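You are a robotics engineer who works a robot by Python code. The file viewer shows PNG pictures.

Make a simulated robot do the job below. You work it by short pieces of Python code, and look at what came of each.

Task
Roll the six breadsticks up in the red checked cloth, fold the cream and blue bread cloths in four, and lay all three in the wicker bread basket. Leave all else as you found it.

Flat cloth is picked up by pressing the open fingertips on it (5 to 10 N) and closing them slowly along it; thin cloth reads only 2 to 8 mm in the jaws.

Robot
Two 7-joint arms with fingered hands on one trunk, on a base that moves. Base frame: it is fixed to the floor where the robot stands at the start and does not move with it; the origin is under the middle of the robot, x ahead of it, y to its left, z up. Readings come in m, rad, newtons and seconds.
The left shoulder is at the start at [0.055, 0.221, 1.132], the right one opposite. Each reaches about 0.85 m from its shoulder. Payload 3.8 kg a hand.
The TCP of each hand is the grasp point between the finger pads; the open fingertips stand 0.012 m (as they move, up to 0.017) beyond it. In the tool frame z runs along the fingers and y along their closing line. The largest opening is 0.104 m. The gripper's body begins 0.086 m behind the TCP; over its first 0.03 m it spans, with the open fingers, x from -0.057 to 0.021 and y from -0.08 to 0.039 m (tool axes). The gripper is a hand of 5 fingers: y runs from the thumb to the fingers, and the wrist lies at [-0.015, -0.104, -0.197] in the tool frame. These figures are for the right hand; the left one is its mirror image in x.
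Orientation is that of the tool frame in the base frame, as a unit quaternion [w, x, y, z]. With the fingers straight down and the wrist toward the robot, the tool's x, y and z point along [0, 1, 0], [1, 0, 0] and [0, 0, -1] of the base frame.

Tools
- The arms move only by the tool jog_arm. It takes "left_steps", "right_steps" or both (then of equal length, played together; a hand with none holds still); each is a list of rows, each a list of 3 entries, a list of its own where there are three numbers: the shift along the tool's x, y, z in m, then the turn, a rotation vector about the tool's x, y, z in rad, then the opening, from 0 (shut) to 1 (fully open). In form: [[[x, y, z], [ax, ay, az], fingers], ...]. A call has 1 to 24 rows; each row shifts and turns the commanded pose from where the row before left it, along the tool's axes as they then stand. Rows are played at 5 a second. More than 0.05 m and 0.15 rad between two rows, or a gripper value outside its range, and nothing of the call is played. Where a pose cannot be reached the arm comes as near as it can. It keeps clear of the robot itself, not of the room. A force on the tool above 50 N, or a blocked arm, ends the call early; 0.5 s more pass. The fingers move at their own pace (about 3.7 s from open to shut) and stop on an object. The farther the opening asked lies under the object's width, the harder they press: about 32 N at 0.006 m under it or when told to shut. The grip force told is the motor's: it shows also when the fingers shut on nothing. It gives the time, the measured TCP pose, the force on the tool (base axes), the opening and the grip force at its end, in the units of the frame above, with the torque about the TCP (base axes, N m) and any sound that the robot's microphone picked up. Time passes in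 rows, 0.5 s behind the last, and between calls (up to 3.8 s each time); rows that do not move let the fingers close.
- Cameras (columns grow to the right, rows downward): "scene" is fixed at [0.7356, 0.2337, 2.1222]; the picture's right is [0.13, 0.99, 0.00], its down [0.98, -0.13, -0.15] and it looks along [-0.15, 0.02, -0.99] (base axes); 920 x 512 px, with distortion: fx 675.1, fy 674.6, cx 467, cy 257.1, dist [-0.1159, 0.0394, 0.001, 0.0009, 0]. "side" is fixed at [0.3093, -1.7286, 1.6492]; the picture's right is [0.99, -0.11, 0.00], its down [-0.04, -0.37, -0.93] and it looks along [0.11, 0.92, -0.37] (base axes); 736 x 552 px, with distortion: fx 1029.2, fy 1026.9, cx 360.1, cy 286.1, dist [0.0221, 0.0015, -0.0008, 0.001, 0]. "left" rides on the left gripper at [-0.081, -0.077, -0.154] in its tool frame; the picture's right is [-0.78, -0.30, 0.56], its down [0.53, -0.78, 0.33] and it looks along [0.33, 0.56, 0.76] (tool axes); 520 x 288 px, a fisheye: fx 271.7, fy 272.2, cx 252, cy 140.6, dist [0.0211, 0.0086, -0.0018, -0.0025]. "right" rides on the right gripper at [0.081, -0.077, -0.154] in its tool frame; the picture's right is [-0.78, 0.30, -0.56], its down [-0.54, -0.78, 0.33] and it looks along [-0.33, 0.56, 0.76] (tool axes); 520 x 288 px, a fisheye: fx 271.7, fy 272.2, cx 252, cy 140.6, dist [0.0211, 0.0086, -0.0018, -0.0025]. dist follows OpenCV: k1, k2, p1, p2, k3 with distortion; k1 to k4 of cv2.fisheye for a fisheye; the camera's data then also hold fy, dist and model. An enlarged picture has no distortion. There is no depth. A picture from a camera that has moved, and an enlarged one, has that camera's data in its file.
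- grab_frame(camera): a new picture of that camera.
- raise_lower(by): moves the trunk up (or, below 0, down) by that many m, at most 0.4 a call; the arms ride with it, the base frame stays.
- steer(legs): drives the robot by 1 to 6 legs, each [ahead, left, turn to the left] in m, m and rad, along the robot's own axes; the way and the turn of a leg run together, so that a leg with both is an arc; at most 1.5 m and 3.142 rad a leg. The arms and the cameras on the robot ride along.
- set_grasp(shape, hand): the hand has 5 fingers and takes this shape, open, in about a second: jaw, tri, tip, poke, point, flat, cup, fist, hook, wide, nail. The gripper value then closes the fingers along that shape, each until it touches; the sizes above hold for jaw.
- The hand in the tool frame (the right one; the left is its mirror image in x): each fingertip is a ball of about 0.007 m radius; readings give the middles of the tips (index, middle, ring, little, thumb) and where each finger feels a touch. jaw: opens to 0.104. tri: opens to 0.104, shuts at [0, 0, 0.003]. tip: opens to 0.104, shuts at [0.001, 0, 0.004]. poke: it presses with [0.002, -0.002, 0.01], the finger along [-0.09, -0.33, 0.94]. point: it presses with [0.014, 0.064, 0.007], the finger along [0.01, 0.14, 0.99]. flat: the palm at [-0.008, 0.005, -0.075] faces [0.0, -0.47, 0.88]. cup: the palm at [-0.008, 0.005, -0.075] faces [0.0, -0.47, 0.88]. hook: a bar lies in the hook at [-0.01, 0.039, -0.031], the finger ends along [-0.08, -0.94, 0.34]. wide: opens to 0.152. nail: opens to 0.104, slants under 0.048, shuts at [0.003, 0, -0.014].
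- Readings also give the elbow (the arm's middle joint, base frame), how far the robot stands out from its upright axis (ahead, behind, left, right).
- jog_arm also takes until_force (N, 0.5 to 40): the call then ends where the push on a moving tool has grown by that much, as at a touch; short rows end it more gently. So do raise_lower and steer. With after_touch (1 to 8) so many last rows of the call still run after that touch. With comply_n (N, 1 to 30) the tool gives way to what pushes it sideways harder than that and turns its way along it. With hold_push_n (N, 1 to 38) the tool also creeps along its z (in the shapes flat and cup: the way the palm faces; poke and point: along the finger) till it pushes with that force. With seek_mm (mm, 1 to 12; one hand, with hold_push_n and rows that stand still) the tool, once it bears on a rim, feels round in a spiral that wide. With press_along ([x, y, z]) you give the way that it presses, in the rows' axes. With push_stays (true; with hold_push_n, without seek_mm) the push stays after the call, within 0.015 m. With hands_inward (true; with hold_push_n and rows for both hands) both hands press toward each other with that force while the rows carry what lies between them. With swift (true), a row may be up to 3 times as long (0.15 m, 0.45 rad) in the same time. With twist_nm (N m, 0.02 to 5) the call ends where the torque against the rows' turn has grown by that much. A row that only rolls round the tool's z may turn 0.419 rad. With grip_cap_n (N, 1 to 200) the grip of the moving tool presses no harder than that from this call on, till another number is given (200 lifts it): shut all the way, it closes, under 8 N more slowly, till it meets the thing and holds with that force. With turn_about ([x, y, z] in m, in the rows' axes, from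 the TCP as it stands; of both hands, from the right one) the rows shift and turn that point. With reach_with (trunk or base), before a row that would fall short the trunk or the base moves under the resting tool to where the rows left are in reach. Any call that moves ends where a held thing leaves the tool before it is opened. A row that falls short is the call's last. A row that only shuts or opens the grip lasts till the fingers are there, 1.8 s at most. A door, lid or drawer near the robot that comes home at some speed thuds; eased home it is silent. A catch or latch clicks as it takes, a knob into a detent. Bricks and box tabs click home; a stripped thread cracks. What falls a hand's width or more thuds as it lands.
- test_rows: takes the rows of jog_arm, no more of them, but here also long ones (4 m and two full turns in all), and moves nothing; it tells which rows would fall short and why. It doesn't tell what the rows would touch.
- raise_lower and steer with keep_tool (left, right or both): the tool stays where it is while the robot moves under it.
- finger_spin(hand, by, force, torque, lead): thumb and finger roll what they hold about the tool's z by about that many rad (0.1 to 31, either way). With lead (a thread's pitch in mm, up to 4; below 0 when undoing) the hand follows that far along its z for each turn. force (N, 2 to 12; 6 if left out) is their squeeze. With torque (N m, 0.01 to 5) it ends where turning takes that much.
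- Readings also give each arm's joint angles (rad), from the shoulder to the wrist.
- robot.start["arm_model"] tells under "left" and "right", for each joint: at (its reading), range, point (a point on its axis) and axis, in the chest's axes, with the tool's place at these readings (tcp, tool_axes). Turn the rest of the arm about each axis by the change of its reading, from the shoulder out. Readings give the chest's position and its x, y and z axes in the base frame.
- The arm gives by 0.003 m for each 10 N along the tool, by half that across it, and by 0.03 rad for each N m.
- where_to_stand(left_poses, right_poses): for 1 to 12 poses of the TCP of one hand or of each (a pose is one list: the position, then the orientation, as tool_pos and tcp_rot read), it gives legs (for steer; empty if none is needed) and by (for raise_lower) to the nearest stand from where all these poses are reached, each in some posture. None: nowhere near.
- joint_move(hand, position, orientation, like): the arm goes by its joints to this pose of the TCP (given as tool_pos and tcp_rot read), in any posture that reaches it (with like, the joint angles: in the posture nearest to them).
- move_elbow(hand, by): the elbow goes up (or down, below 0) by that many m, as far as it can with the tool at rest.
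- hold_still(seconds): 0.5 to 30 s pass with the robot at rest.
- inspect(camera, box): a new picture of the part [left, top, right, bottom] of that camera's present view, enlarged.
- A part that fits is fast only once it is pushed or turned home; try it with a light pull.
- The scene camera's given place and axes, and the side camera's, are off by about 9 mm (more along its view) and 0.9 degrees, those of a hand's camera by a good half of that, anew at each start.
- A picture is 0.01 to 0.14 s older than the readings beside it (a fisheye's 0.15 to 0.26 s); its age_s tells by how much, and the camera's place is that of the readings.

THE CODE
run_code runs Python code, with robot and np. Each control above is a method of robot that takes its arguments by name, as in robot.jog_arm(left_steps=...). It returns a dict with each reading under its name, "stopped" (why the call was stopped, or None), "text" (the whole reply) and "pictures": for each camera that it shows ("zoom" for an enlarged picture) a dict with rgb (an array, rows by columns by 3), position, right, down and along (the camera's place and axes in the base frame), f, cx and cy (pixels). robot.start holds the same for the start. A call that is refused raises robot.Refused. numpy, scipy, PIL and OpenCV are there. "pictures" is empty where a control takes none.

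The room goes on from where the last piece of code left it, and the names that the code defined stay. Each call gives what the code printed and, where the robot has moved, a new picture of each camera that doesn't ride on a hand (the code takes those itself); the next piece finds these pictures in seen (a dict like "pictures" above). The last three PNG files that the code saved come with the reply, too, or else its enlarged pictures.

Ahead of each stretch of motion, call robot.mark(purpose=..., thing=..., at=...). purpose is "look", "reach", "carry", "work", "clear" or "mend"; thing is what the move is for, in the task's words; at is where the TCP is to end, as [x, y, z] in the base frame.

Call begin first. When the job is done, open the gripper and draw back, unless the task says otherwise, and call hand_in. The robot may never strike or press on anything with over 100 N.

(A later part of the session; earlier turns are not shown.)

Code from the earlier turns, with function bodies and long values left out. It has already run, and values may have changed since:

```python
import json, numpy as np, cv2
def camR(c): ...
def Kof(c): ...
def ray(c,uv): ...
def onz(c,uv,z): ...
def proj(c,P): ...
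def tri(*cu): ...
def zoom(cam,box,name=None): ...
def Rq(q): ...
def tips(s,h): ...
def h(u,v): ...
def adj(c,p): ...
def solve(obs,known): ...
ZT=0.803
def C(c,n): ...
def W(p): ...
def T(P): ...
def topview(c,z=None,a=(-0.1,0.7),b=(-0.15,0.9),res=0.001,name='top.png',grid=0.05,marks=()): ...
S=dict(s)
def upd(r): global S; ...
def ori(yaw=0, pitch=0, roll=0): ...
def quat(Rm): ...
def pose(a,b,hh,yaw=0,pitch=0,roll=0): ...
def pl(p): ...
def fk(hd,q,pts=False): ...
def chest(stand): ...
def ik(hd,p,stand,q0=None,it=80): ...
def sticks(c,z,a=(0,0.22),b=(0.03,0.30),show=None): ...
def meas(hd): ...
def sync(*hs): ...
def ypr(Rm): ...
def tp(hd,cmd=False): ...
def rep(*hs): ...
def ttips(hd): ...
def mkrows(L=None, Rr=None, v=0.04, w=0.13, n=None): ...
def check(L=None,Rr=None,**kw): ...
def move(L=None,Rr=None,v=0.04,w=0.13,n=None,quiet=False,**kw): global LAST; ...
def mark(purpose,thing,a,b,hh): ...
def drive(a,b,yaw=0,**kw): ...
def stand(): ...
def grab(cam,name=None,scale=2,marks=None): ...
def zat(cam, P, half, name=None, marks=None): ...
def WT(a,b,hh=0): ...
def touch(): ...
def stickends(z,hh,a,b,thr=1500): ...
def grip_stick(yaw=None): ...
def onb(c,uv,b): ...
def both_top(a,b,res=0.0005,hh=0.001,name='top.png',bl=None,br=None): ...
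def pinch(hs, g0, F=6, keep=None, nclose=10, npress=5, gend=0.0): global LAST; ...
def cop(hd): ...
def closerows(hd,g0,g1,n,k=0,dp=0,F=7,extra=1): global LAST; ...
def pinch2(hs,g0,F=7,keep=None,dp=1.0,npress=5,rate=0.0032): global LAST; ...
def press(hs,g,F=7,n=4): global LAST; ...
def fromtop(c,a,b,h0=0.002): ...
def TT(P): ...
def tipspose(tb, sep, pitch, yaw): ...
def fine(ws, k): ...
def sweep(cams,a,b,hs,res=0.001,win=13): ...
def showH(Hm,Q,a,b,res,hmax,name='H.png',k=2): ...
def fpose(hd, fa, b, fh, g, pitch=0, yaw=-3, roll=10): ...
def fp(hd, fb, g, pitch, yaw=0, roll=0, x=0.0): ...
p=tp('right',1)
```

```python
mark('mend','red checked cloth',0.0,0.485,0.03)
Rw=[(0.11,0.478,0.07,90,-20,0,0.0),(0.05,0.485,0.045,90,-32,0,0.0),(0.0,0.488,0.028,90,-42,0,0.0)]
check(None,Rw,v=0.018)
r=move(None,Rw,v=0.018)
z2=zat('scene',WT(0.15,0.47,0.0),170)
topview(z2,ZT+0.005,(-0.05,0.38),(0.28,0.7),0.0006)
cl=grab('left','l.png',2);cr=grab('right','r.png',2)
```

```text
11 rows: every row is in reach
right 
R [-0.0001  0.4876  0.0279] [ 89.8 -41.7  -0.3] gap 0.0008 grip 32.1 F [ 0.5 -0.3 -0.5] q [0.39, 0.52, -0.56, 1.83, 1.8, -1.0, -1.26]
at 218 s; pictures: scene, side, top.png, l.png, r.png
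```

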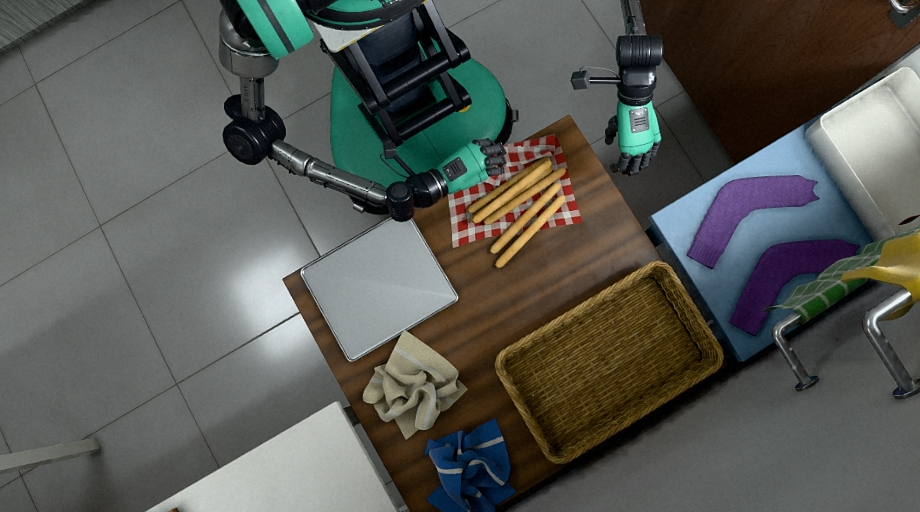

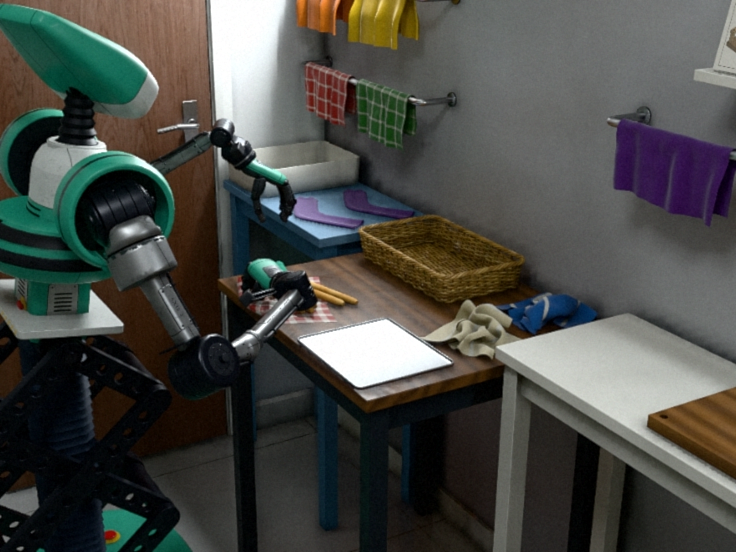

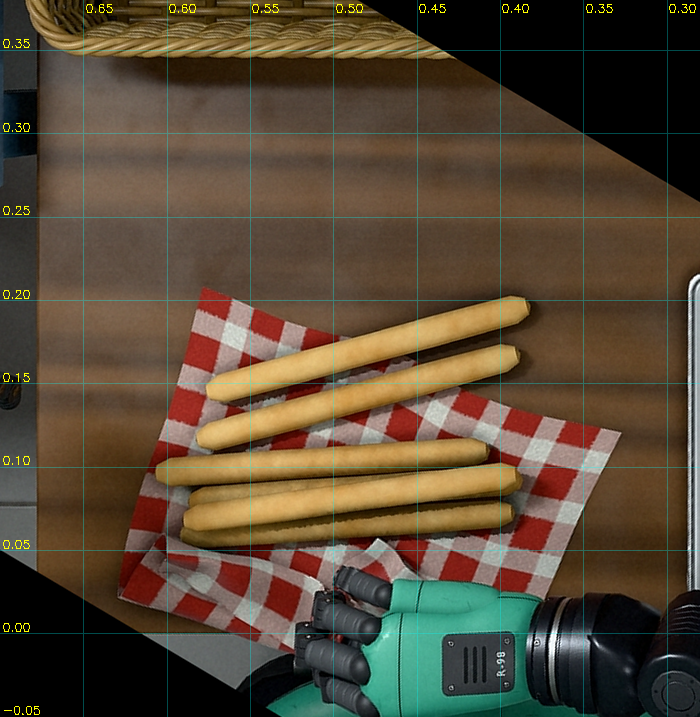

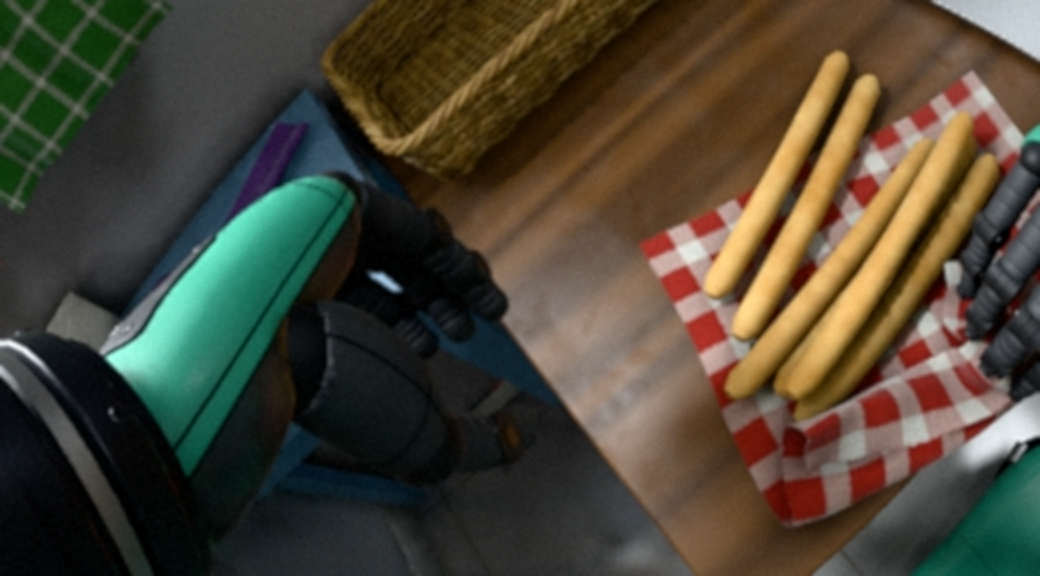

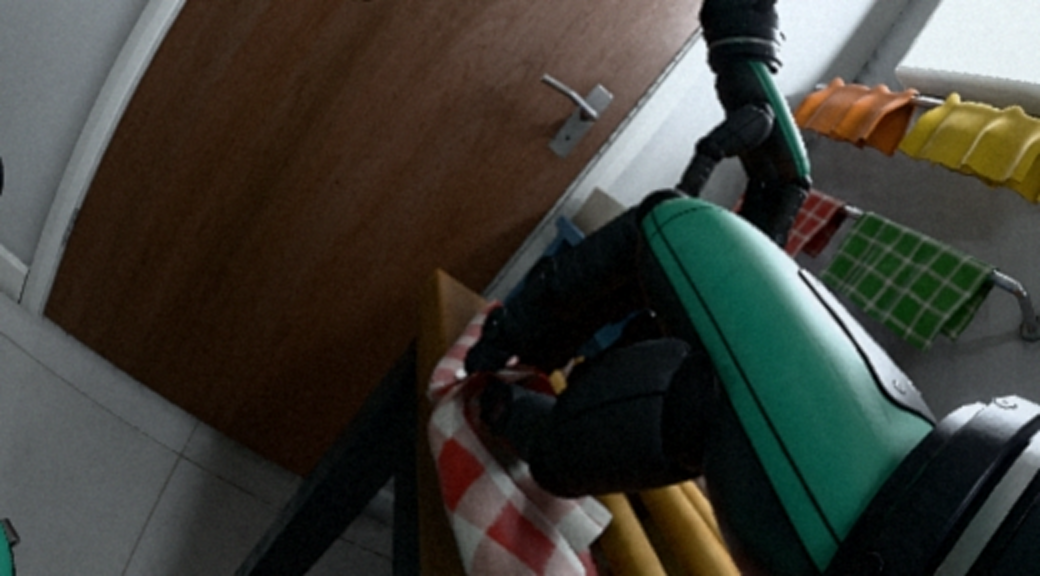

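```python
zl=zoom('left',[340,90,520,288],'zl.png')
zr=zoom('right',[160,120,340,288],'zr.png')
z=zat('side',WT(0.03,0.42,0.01),70,'z.png')
print(ttips('right'))
```

```text
[[-0.0078  0.4974  0.0313]
 [ 0.011   0.4994  0.0315]
 [ 0.0275  0.4909  0.0304]
 [ 0.0426  0.4831  0.0399]
 [ 0.0026  0.4858  0.0266]]
at 218 s; pictures: zl.png, zr.png, z.png
```

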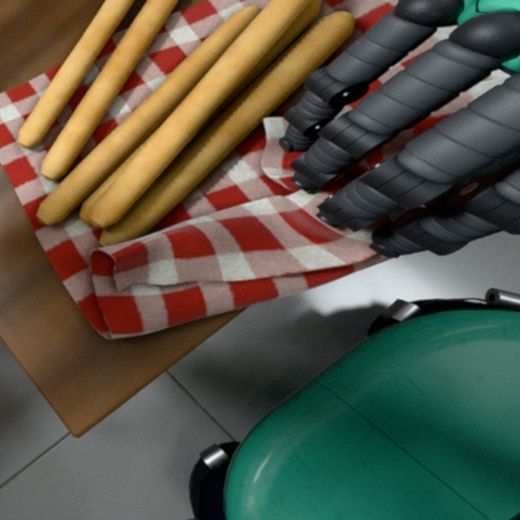

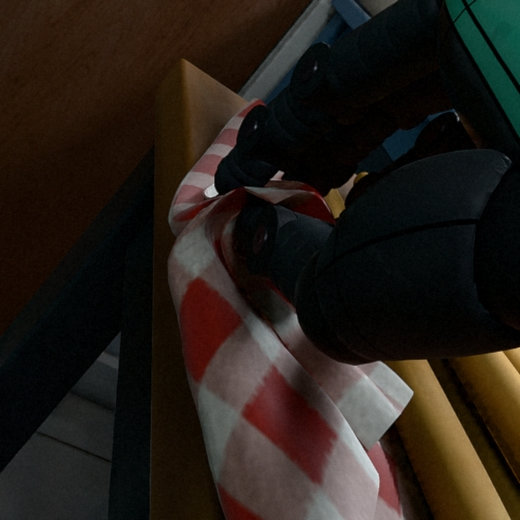

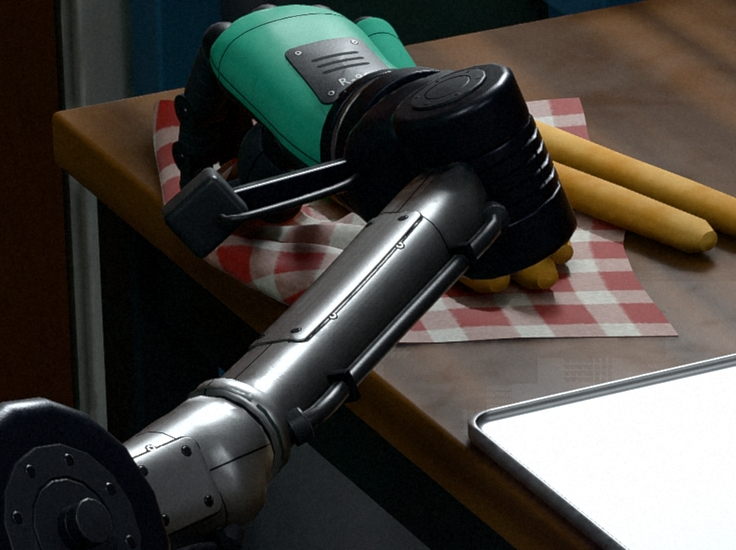

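```python
mark('mend','red checked cloth',-0.06,0.49,0.02)
Rw=[(-0.002,0.488,0.027,90,-40,0,0.03),(-0.002,0.488,0.018,90,-25,0,0.03),(-0.03,0.49,0.015,90,-20,0,0.03),(-0.06,0.49,0.012,90,-18,0,0.03),(-0.07,0.48,0.07,80,-12,0,0.03)]
check(None,Rw,n=[4,3,4,3,3])
r=move(None,Rw,n=[4,3,4,3,3])
z2=zat('scene',WT(0.1,0.47,0.0),170)
topview(z2,ZT+0.005,(-0.08,0.3),(0.28,0.7),0.0006)
zl=zoom('left',[320,70,520,288],'zl.png');cr=grab('right','r.png',2)
```

```text
17 rows: every row is in reach
right 
R [-0.0699  0.4797  0.07  ] [ 79.8 -11.8   0.1] gap 0.0304 grip 0.1 F [ 0.2 -0.3 -0.4] q [0.59, 0.67, -0.77, 2.34, 1.07, -1.18, -0.23]
at 223 s; pictures: scene, side, top.png, zl.png, r.png
```

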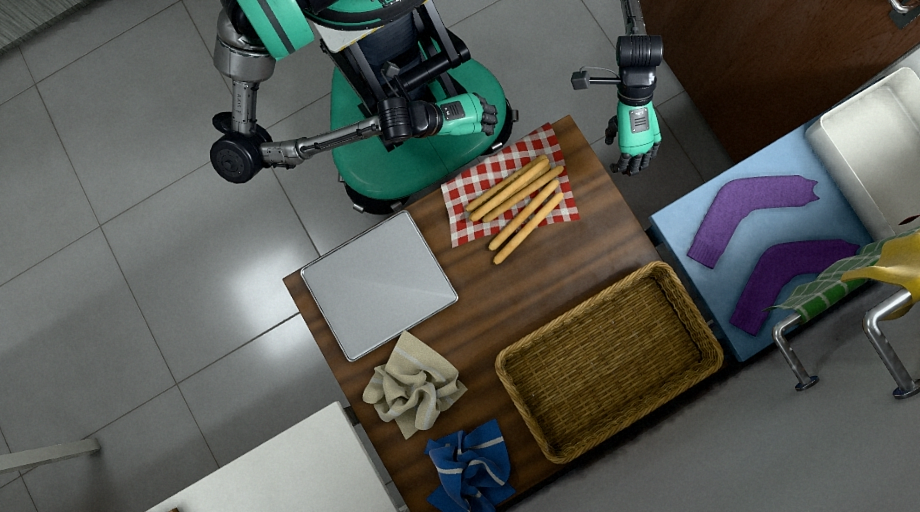

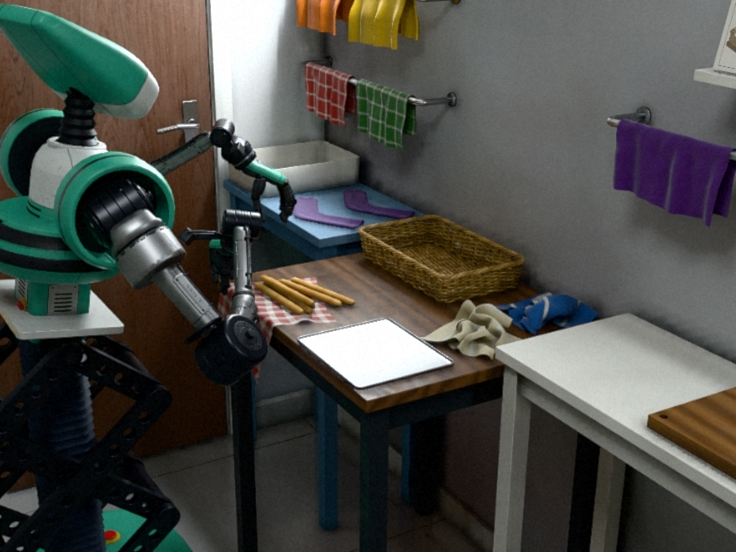

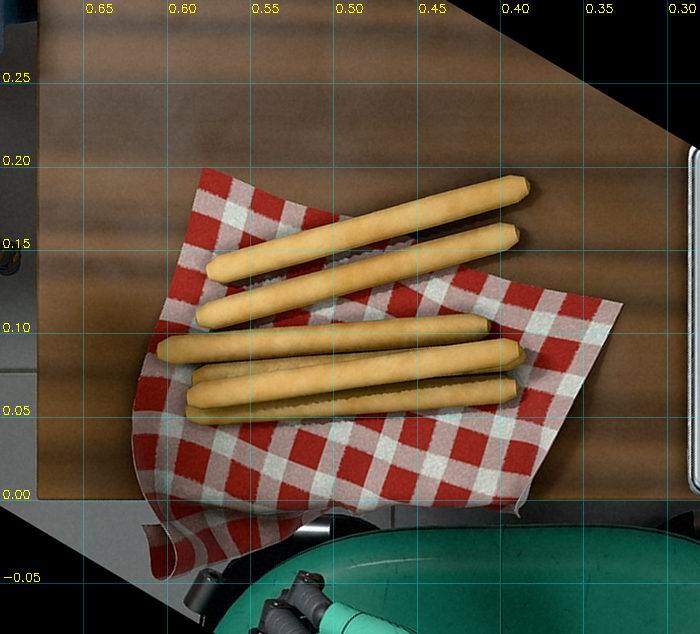

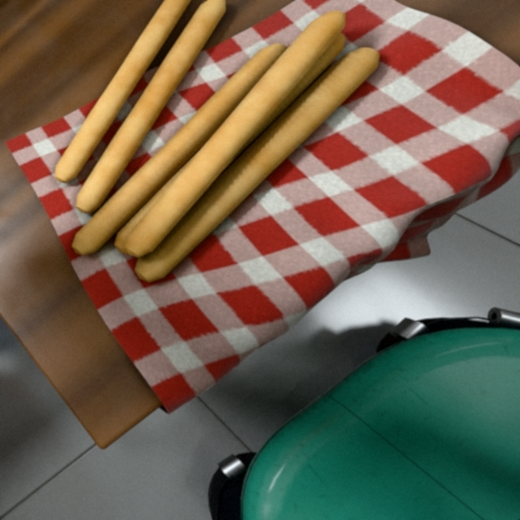

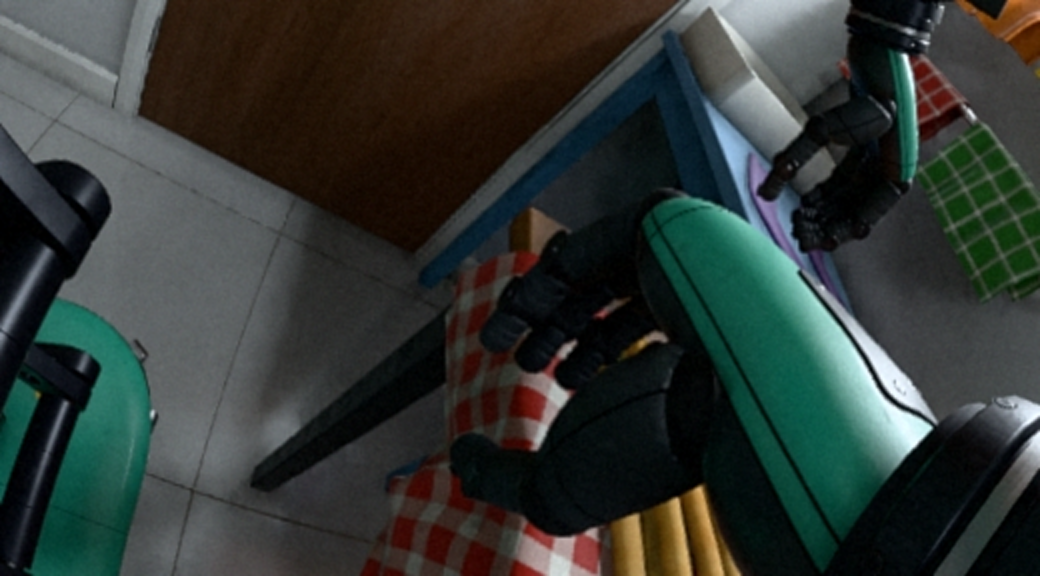

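```python
zr=zoom('right',[150,110,330,288],'zr.png')
z=zat('side',WT(0.0,0.45,-0.06),80,'z.png')
z2=zat('scene',WT(0.0,0.52,-0.02),90,'z2.png')
```

```text
at 225 s; pictures: zr.png, z.png, z2.png
```

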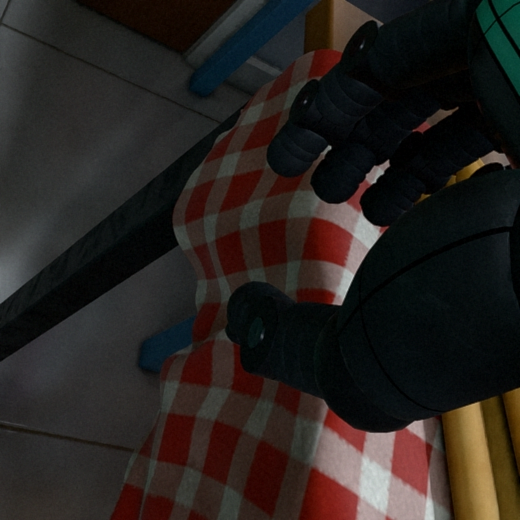

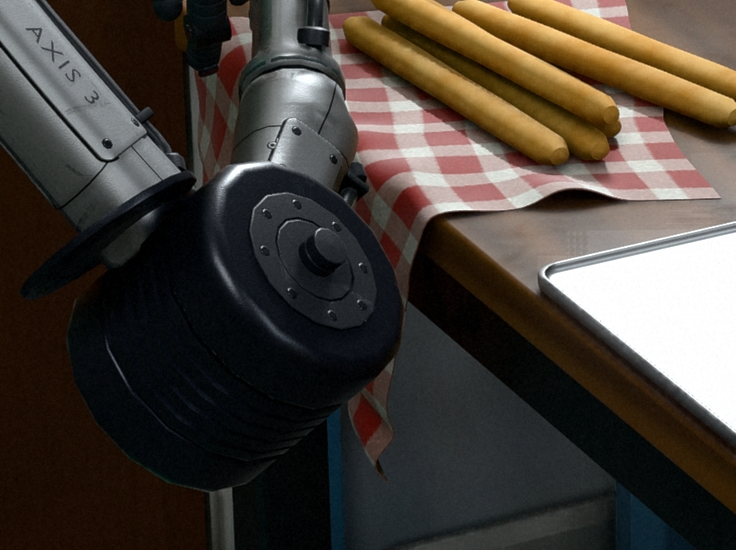

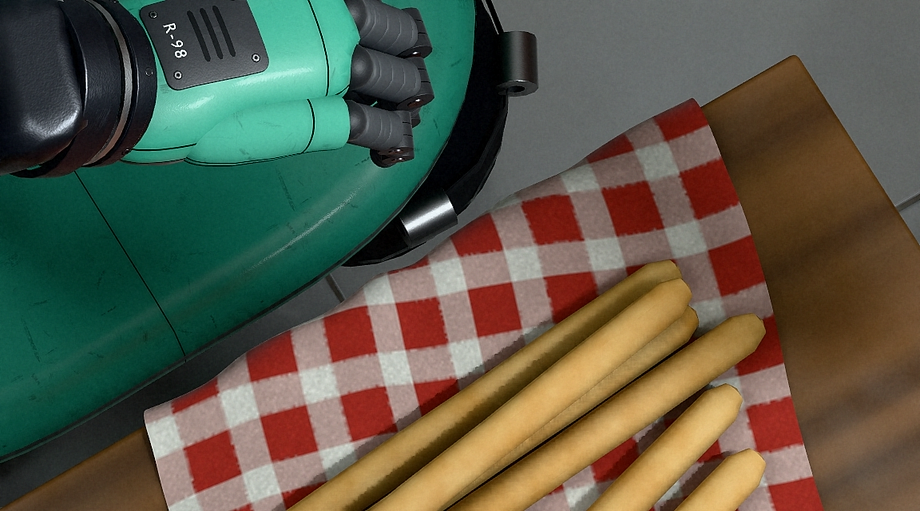

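```python
mark('mend','red checked cloth',0.135,0.46,0.013)
Lw=[(0.15,0.63,0.11,-12,4,-3,0.004),(0.172,0.575,0.06,-10,8,0,0.004),(0.175,0.562,0.017,-10,10,0,0.004)]
Rw=[(0.0,0.42,0.08,45,-2,0,0.004),(0.09,0.362,0.055,-5,8,0,0.004),(0.099,0.357,0.017,-10,10,0,0.004)]
check(Lw,Rw,n=[5,6,4])
r=move(Lw,Rw,n=[5,6,4])
press(['left','right'],0.004,6,5)
print(ttips('left'),ttips('right'))
cl=grab('left','l.png',2);cr=grab('right','r.png',2)
```

```text
17 rows: every row is in reach
left 
L [0.1751 0.5626 0.0164] [-9.9 10.2  0.1] gap 0.0036 grip 0.1 F [-0.2 -0.3  0.2] q [0.92, 0.42, -0.74, 1.57, 0.58, -1.48, 0.49]
R [0.0991 0.3571 0.0172] [-10.1  10.2  -0.3] gap 0.0039 grip 0.2 F [ 0.  -0.2  0.3] q [0.73, 0.43, -0.72, 1.91, 0.33, -1.75, 0.94]
L [0.1742 0.5627 0.0131] [-10.    9.9   0.2] gap 0.006 grip 0.0 F [0.7 0.3 4.6] q [0.92, 0.42, -0.74, 1.58, 0.57, -1.47, 0.5]
R [0.0982 0.3572 0.0123] [-10.2   9.7  -0.1] gap 0.0049 grip 0.1 F [ 0.3 -1.2  5.1] q [0.72, 0.43, -0.72, 1.91, 0.32, -1.74, 0.94]
[ 0.0028  0.0072 -0.0012] [[-0.0062, 0.0086, 0.0034], [0.0104, 0.0079, 0.0019], [0.0277, 0.0097, 0.0007], [0.0425, 0.012, -0.0122], [0.0003, -0.0104, 0.0035]]
[ 0.0063  0.0074 -0.0013] [[0.0062, 0.0076, 0.0029], [-0.0107, 0.0096, 0.0039], [-0.0286, 0.0096, 0.0006], [-0.0422, 0.0126, -0.0118], [-0.0005, -0.0101, 0.0027]]
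[]
[[0.1809 0.5552 0.0083]
 [0.1834 0.5716 0.0099]
 [0.1883 0.5883 0.0109]
 [0.1953 0.602  0.0232]
 [0.1636 0.5648 0.0114]] [[0.1061 0.3621 0.0081]
 [0.1049 0.3451 0.0069]
 [0.1023 0.3274 0.0101]
 [0.1049 0.3132 0.0219]
 [0.0878 0.3586 0.0113]]
at 230 s; pictures: scene, side, l.png, r.png
```

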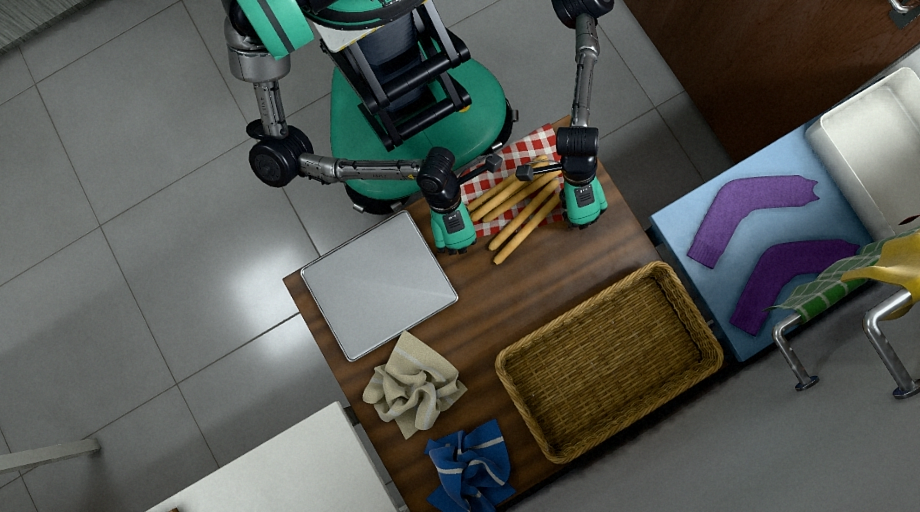

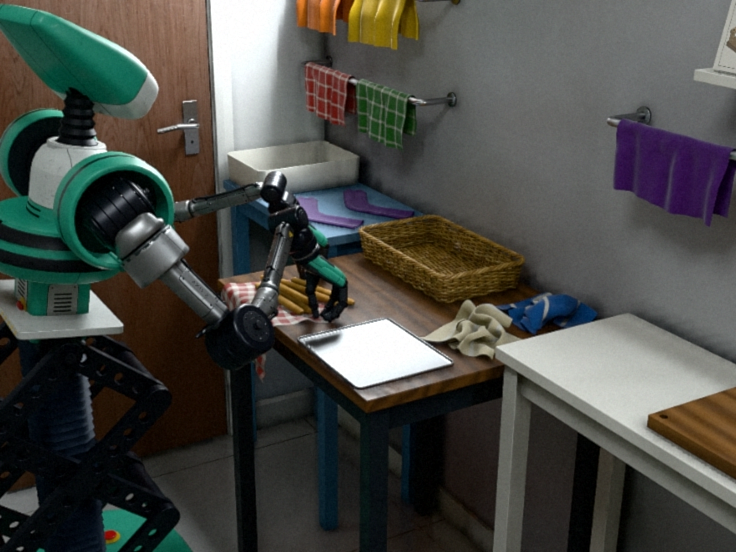

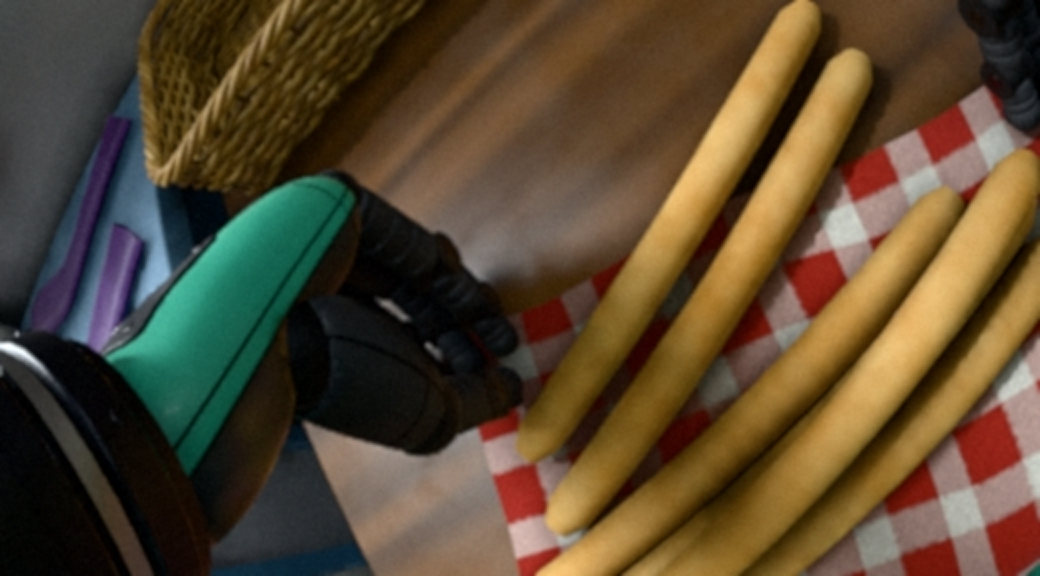

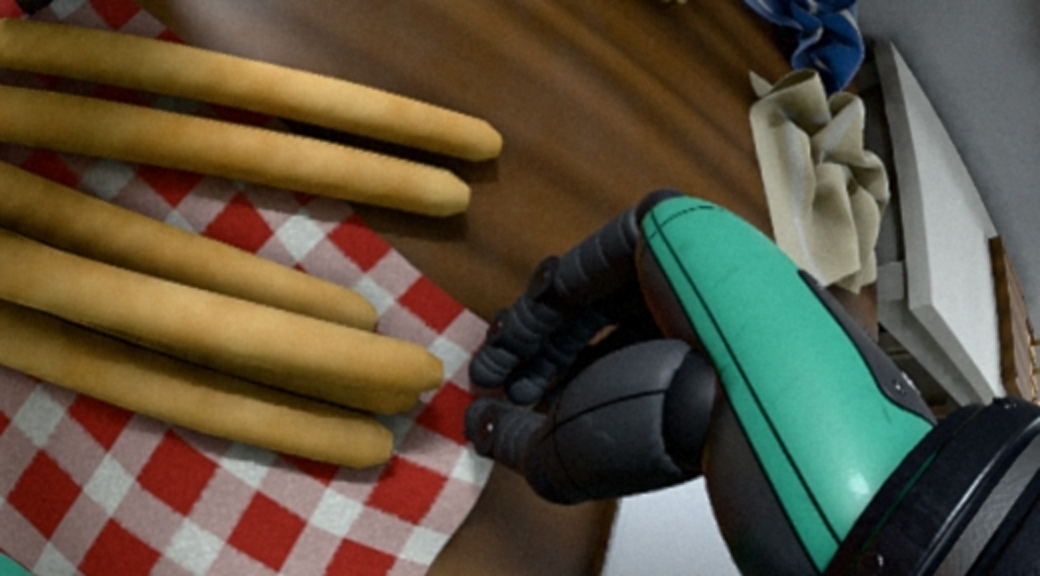

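```python
mark('mend','red checked cloth',0.255,0.485,0.013)
l0,r0=tp('left',1),tp('right',1)
c0=(l0[:2]+r0[:2])/2;d0=l0[:2]-r0[:2];D=np.linalg.norm(d0);t0=np.arctan2(d0[0],d0[1])
c1=np.array([0.254,0.484]);t1=np.radians(0.8)
Lw=[];Rw=[]
for s_ in np.linspace(0,1,6)[1:]:
    c=c0+(c1-c0)*s_;t=t0+(t1-t0)*s_;d=np.array([np.sin(t),np.cos(t)])*(D+0.004*s_)/2
    Lw.append((*(c+d),l0[2],-10+5*s_,10,0,0.004));Rw.append((*(c-d),r0[2],-10+15*s_,10,0,0.004))
check(Lw,Rw,n=[5,4,3,4,5])
r=move(Lw,Rw,n=[5,4,3,4,5],hold_push_n=6);touch()
z2=zat('scene',WT(0.15,0.47,0.0),190)
topview(z2,ZT+0.003,(-0.08,0.36),(0.28,0.7),0.0006)
z=zat('side',WT(0.05,0.45,0.0),90,'z.png')
```

```text
21 rows: every row is in reach
left 
L [0.2535 0.5942 0.0148] [-5.   9.8 -0.4] gap 0.0034 grip 0.1 F [-2.1 -0.8  7.3] q [1.09, 0.3, -0.72, 1.15, 0.58, -1.34, 0.38]
R [0.251  0.3739 0.0146] [ 5.5 10.   0. ] gap 0.0047 grip 0.0 F [-1.9  0.1  7.3] q [1.09, 0.19, -0.72, 1.13, 0.47, -1.38, 0.46]
[]
at 235 s; pictures: scene, side, top.png, z.png
```

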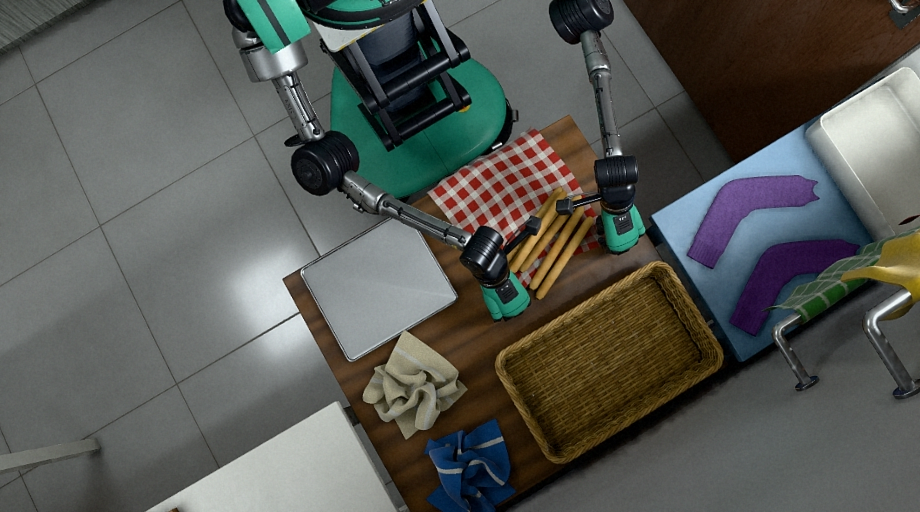

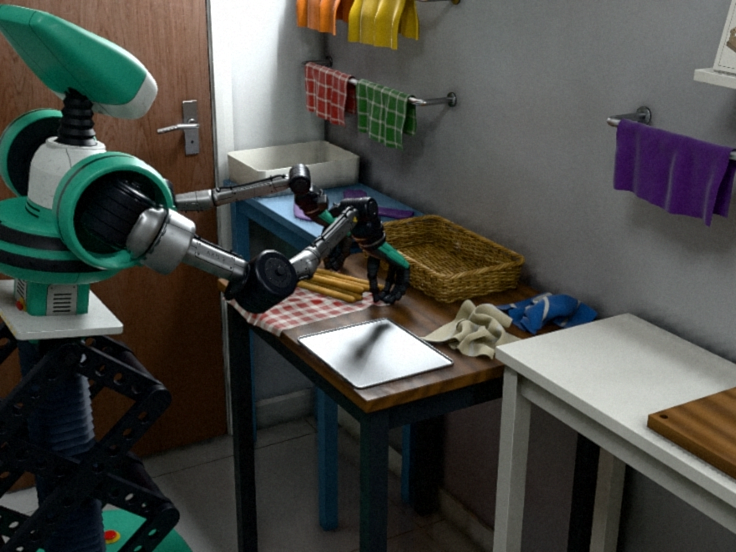

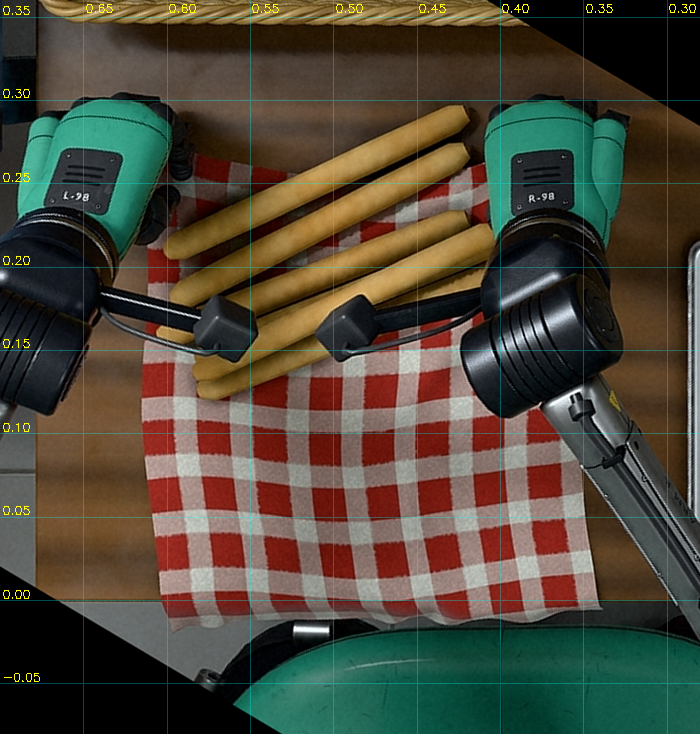

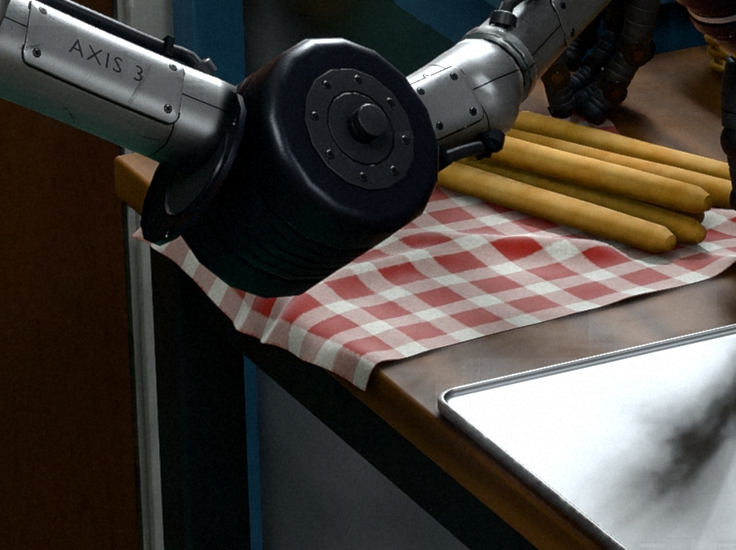

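```python
l0,r0=tp('left',1),tp('right',1)
r=move([(l0[0]+0.013,*l0[1:],0.004)],[(r0[0]+0.012,*r0[1:],0.004)],n=[4],hold_push_n=6)
mark('clear','red checked cloth',0.2,0.5,0.1)
l0,r0=tp('left',1),tp('right',1)
Lw=[(l0[0],l0[1],0.04,-5,10,0,0.004),(0.17,0.65,0.10,-12,0,-4,0.034),(0.04,0.70,0.12,-18,-5,-5,0.034)]
Rw=[(r0[0],r0[1],0.04,5,10,0,0.004),(0.24,0.385,0.07,12,4,0,0.028),(0.21,0.40,0.085,20,0,0,0.028)]
r=move(Lw,Rw,n=[2,4,4]);sync()
z2=zat('scene',WT(0.15,0.47,0.0),190)
topview(z2,ZT+0.008,(-0.08,0.36),(0.28,0.7),0.0006)
z=zat('side',WT(0.05,0.45,0.0),90,'z.png')
cl=grab('left','l.png',2)
```

```text
L [0.2674 0.5947 0.0147] [-5.1  9.9 -0.2] gap 0.0052 grip 0.1 F [-2.1  0.   7.1] q [1.13, 0.27, -0.72, 1.05, 0.58, -1.31, 0.34]
R [0.2625 0.3742 0.0153] [ 5.5  9.9 -0. ] gap 0.0039 grip 0.0 F [-1.9  0.1  7.7] q [1.12, 0.16, -0.71, 1.05, 0.48, -1.35, 0.43]
OFF right 0.006 0.011
L [0.04   0.7004 0.1168] [-17.9  -4.7  -4.9] gap 0.0338 grip 0.0 F [-0.5  0.2 -0.3] q [0.15, 1.07, 0.08, 2.32, 1.06, -1.24, 0.36]
R [0.2118 0.3992 0.0794] [19.4  0.2  0.2] gap 0.0273 grip 0.1 F [0.2 0.  0. ] q [0.99, 0.31, -0.68, 1.56, 0.54, -1.42, 0.36]
at 239 s; pictures: scene, side, top.png, z.png, l.png
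```

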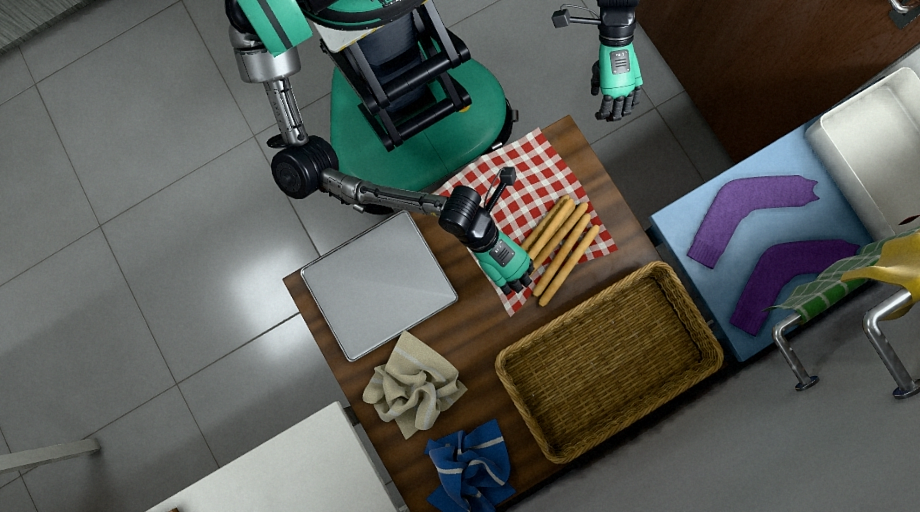

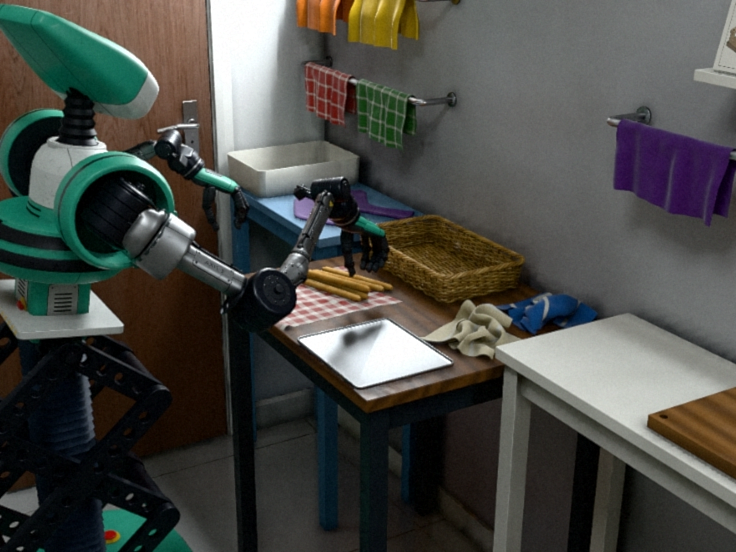

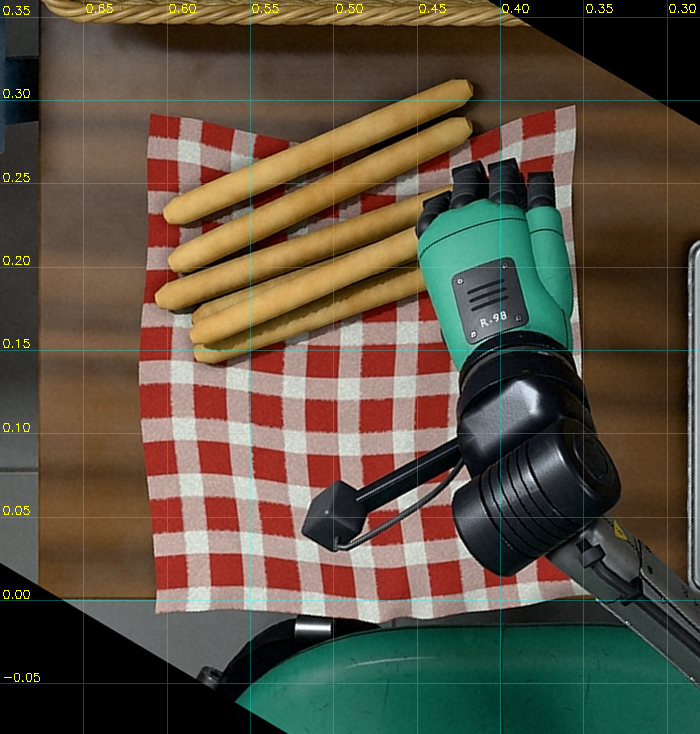

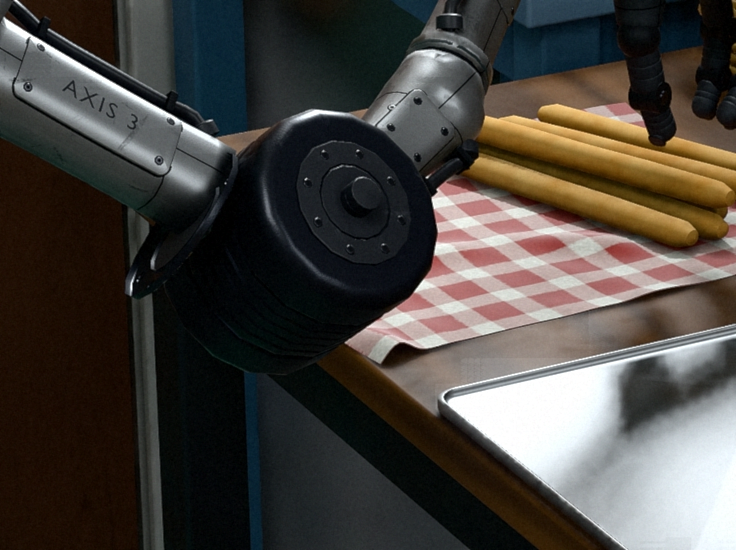

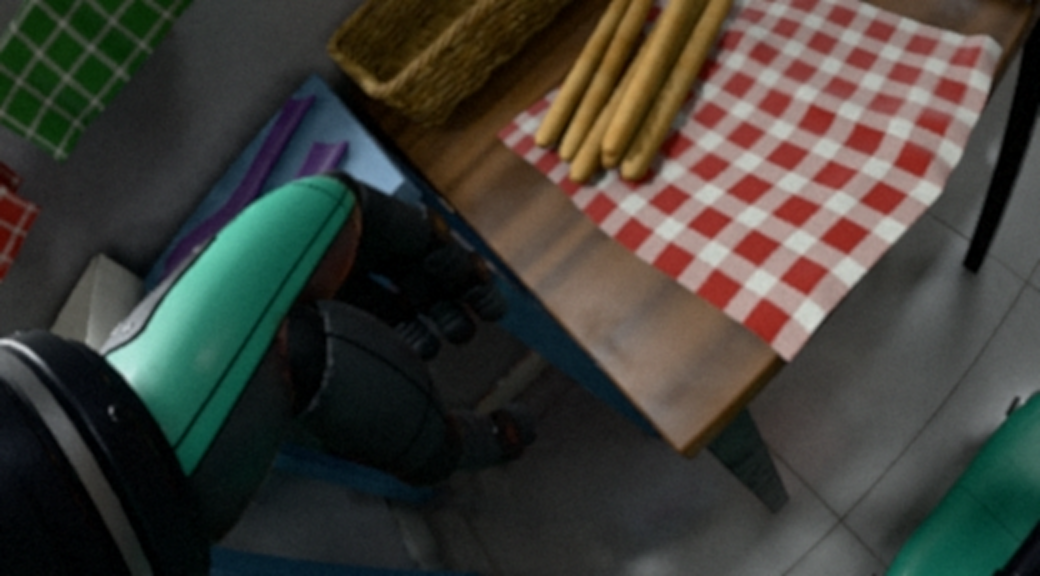

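```python
import inspect as _i
rep()
```

```text
L [0.04   0.7004 0.1168] [-17.9  -4.7  -4.9] gap 0.0338 grip 0.0 F [-0.5  0.2 -0.3] q [0.15, 1.07, 0.08, 2.32, 1.06, -1.24, 0.36]
R [0.2118 0.3992 0.0794] [19.4  0.2  0.2] gap 0.0273 grip 0.1 F [0.2 0.  0. ] q [0.99, 0.31, -0.68, 1.56, 0.54, -1.42, 0.36]
at 239 s; pictures: none, as the robot has not moved
```

```python
c=grab('scene','scene.png',scale=2)
z=zat('scene',WT(0.17,0.48,0.01),90,'z1.png')
topview(z,ZT+0.008,(-0.05,0.36),(0.26,0.72),0.0005,'top.png',0.05)
r=grab('right','right.png')
```

```text
at 239 s; pictures: z1.png, top.png, right.png
```

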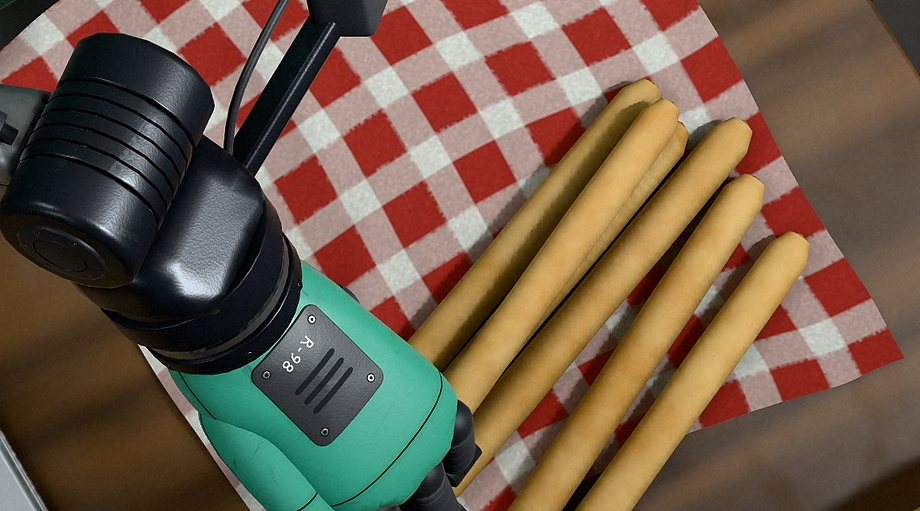

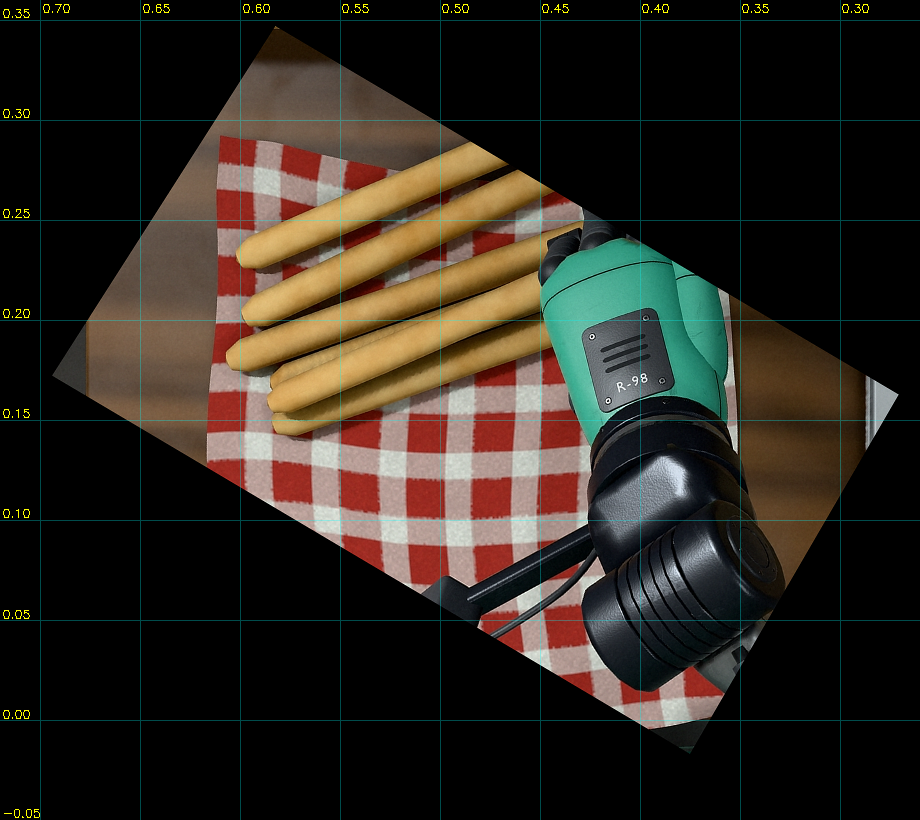

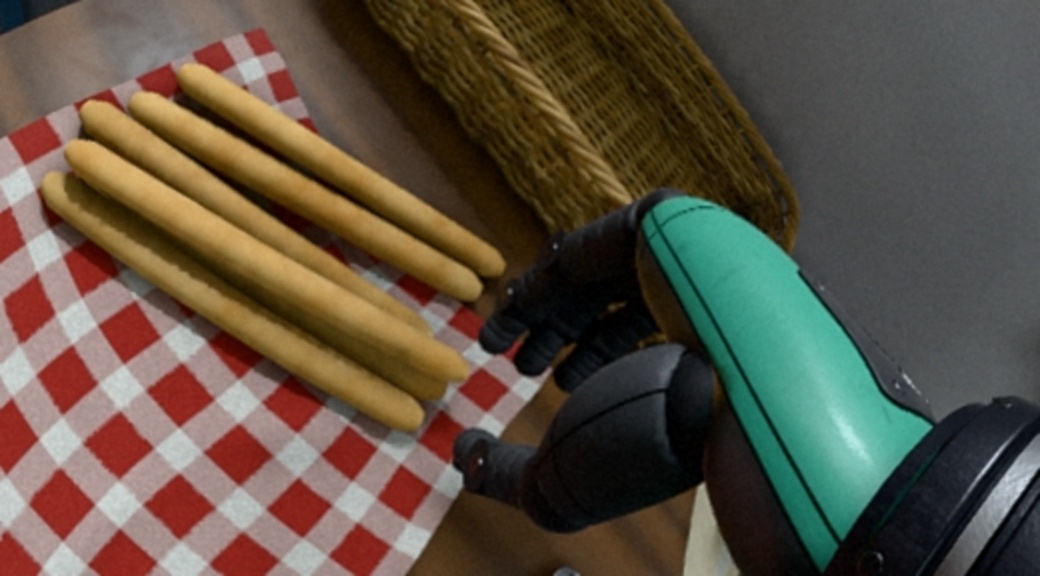

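```python
c=grab('scene','scene.png',scale=2)
s=grab('side','side.png',scale=2)
l=grab('left','left.png')
print(robot.start.keys())
print(robot.start.get('text','')[:3000])
```

```text
dict_keys(['stopped', 'text', 'time_s', 'left_tool_pos', 'left_tcp_rot', 'left_contact_force', 'left_ft_torque', 'left_finger_gap', 'left_finger_force', 'left_shape', 'left_fingertips', 'left_joint angles', 'left_elbow', 'right_tool_pos', 'right_tcp_rot', 'right_contact_force', 'right_ft_torque', 'right_finger_gap', 'right_finger_force', 'right_shape', 'right_fingertips', 'right_joint angles', 'right_elbow', 'trunk travel left (down, up)', 'robot x, y, heading', 'stands out', 'chest position', 'chest axes', 'pictures', 'arm_model'])
time_s: 0.0
left_tool_pos: [0.4892, 0.3462, 0.9567]
left_tcp_rot: [-0.001, 0.704, 0.71, 0.001]
left_contact_force: [0.0, 0.0, 0.0]
left_ft_torque: [0.0, 0.0, 0.0]
left_finger_gap: 0.1037
left_finger_force: 0.1
left_shape: jaw
left_fingertips: [[-0.0057, 0.058, 0.0037], [0.0117, 0.0591, 0.0035], [0.0286, 0.0602, 0.0001], [0.0426, 0.0569, -0.0183], [0.0, -0.0587, 0.0019]]
left_joint angles: [0.454, 0.73, 0.166, 2.114, 0.742, -1.733, 0.248]
left_elbow: [0.1458, 0.4191, 0.9349]
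right_tool_pos: [0.4857, -0.1019, 1.0121]
right_tcp_rot: [-0.002, 0.706, 0.708, -0.001]
right_contact_force: [0.0, 0.0, 0.0]
right_ft_torque: [0.0, 0.0, 0.0]
right_finger_gap: 0.1037
right_finger_force: 0.1
right_shape: jaw
right_fingertips: [[0.0059, 0.0582, 0.0023], [-0.0111, 0.0589, 0.004], [-0.0281, 0.0591, 0.0002], [-0.0435, 0.0569, -0.0196], [-0.0001, -0.0587, 0.0018]]
right_joint angles: [1.433, 0.754, -1.016, 2.138, -2.201, 1.752, -2.009]
right_elbow: [0.2801, -0.403, 1.0799]
trunk travel left (down, up): [-0.211, 0.245]
robot x, y, heading: [-0.0014, -0.0014, -0.003]
stands out: [0.56, 0.32, 0.49, 0.48]
chest position: [0.016, 0.0002, 1.1377]
chest axes: [[0.9875, 0.0, -0.1579], [0.0, 1.0, 0.0], [0.1579, 0.0, 0.9875]]
at 239 s; pictures: scene.png, side.png, left.png
```

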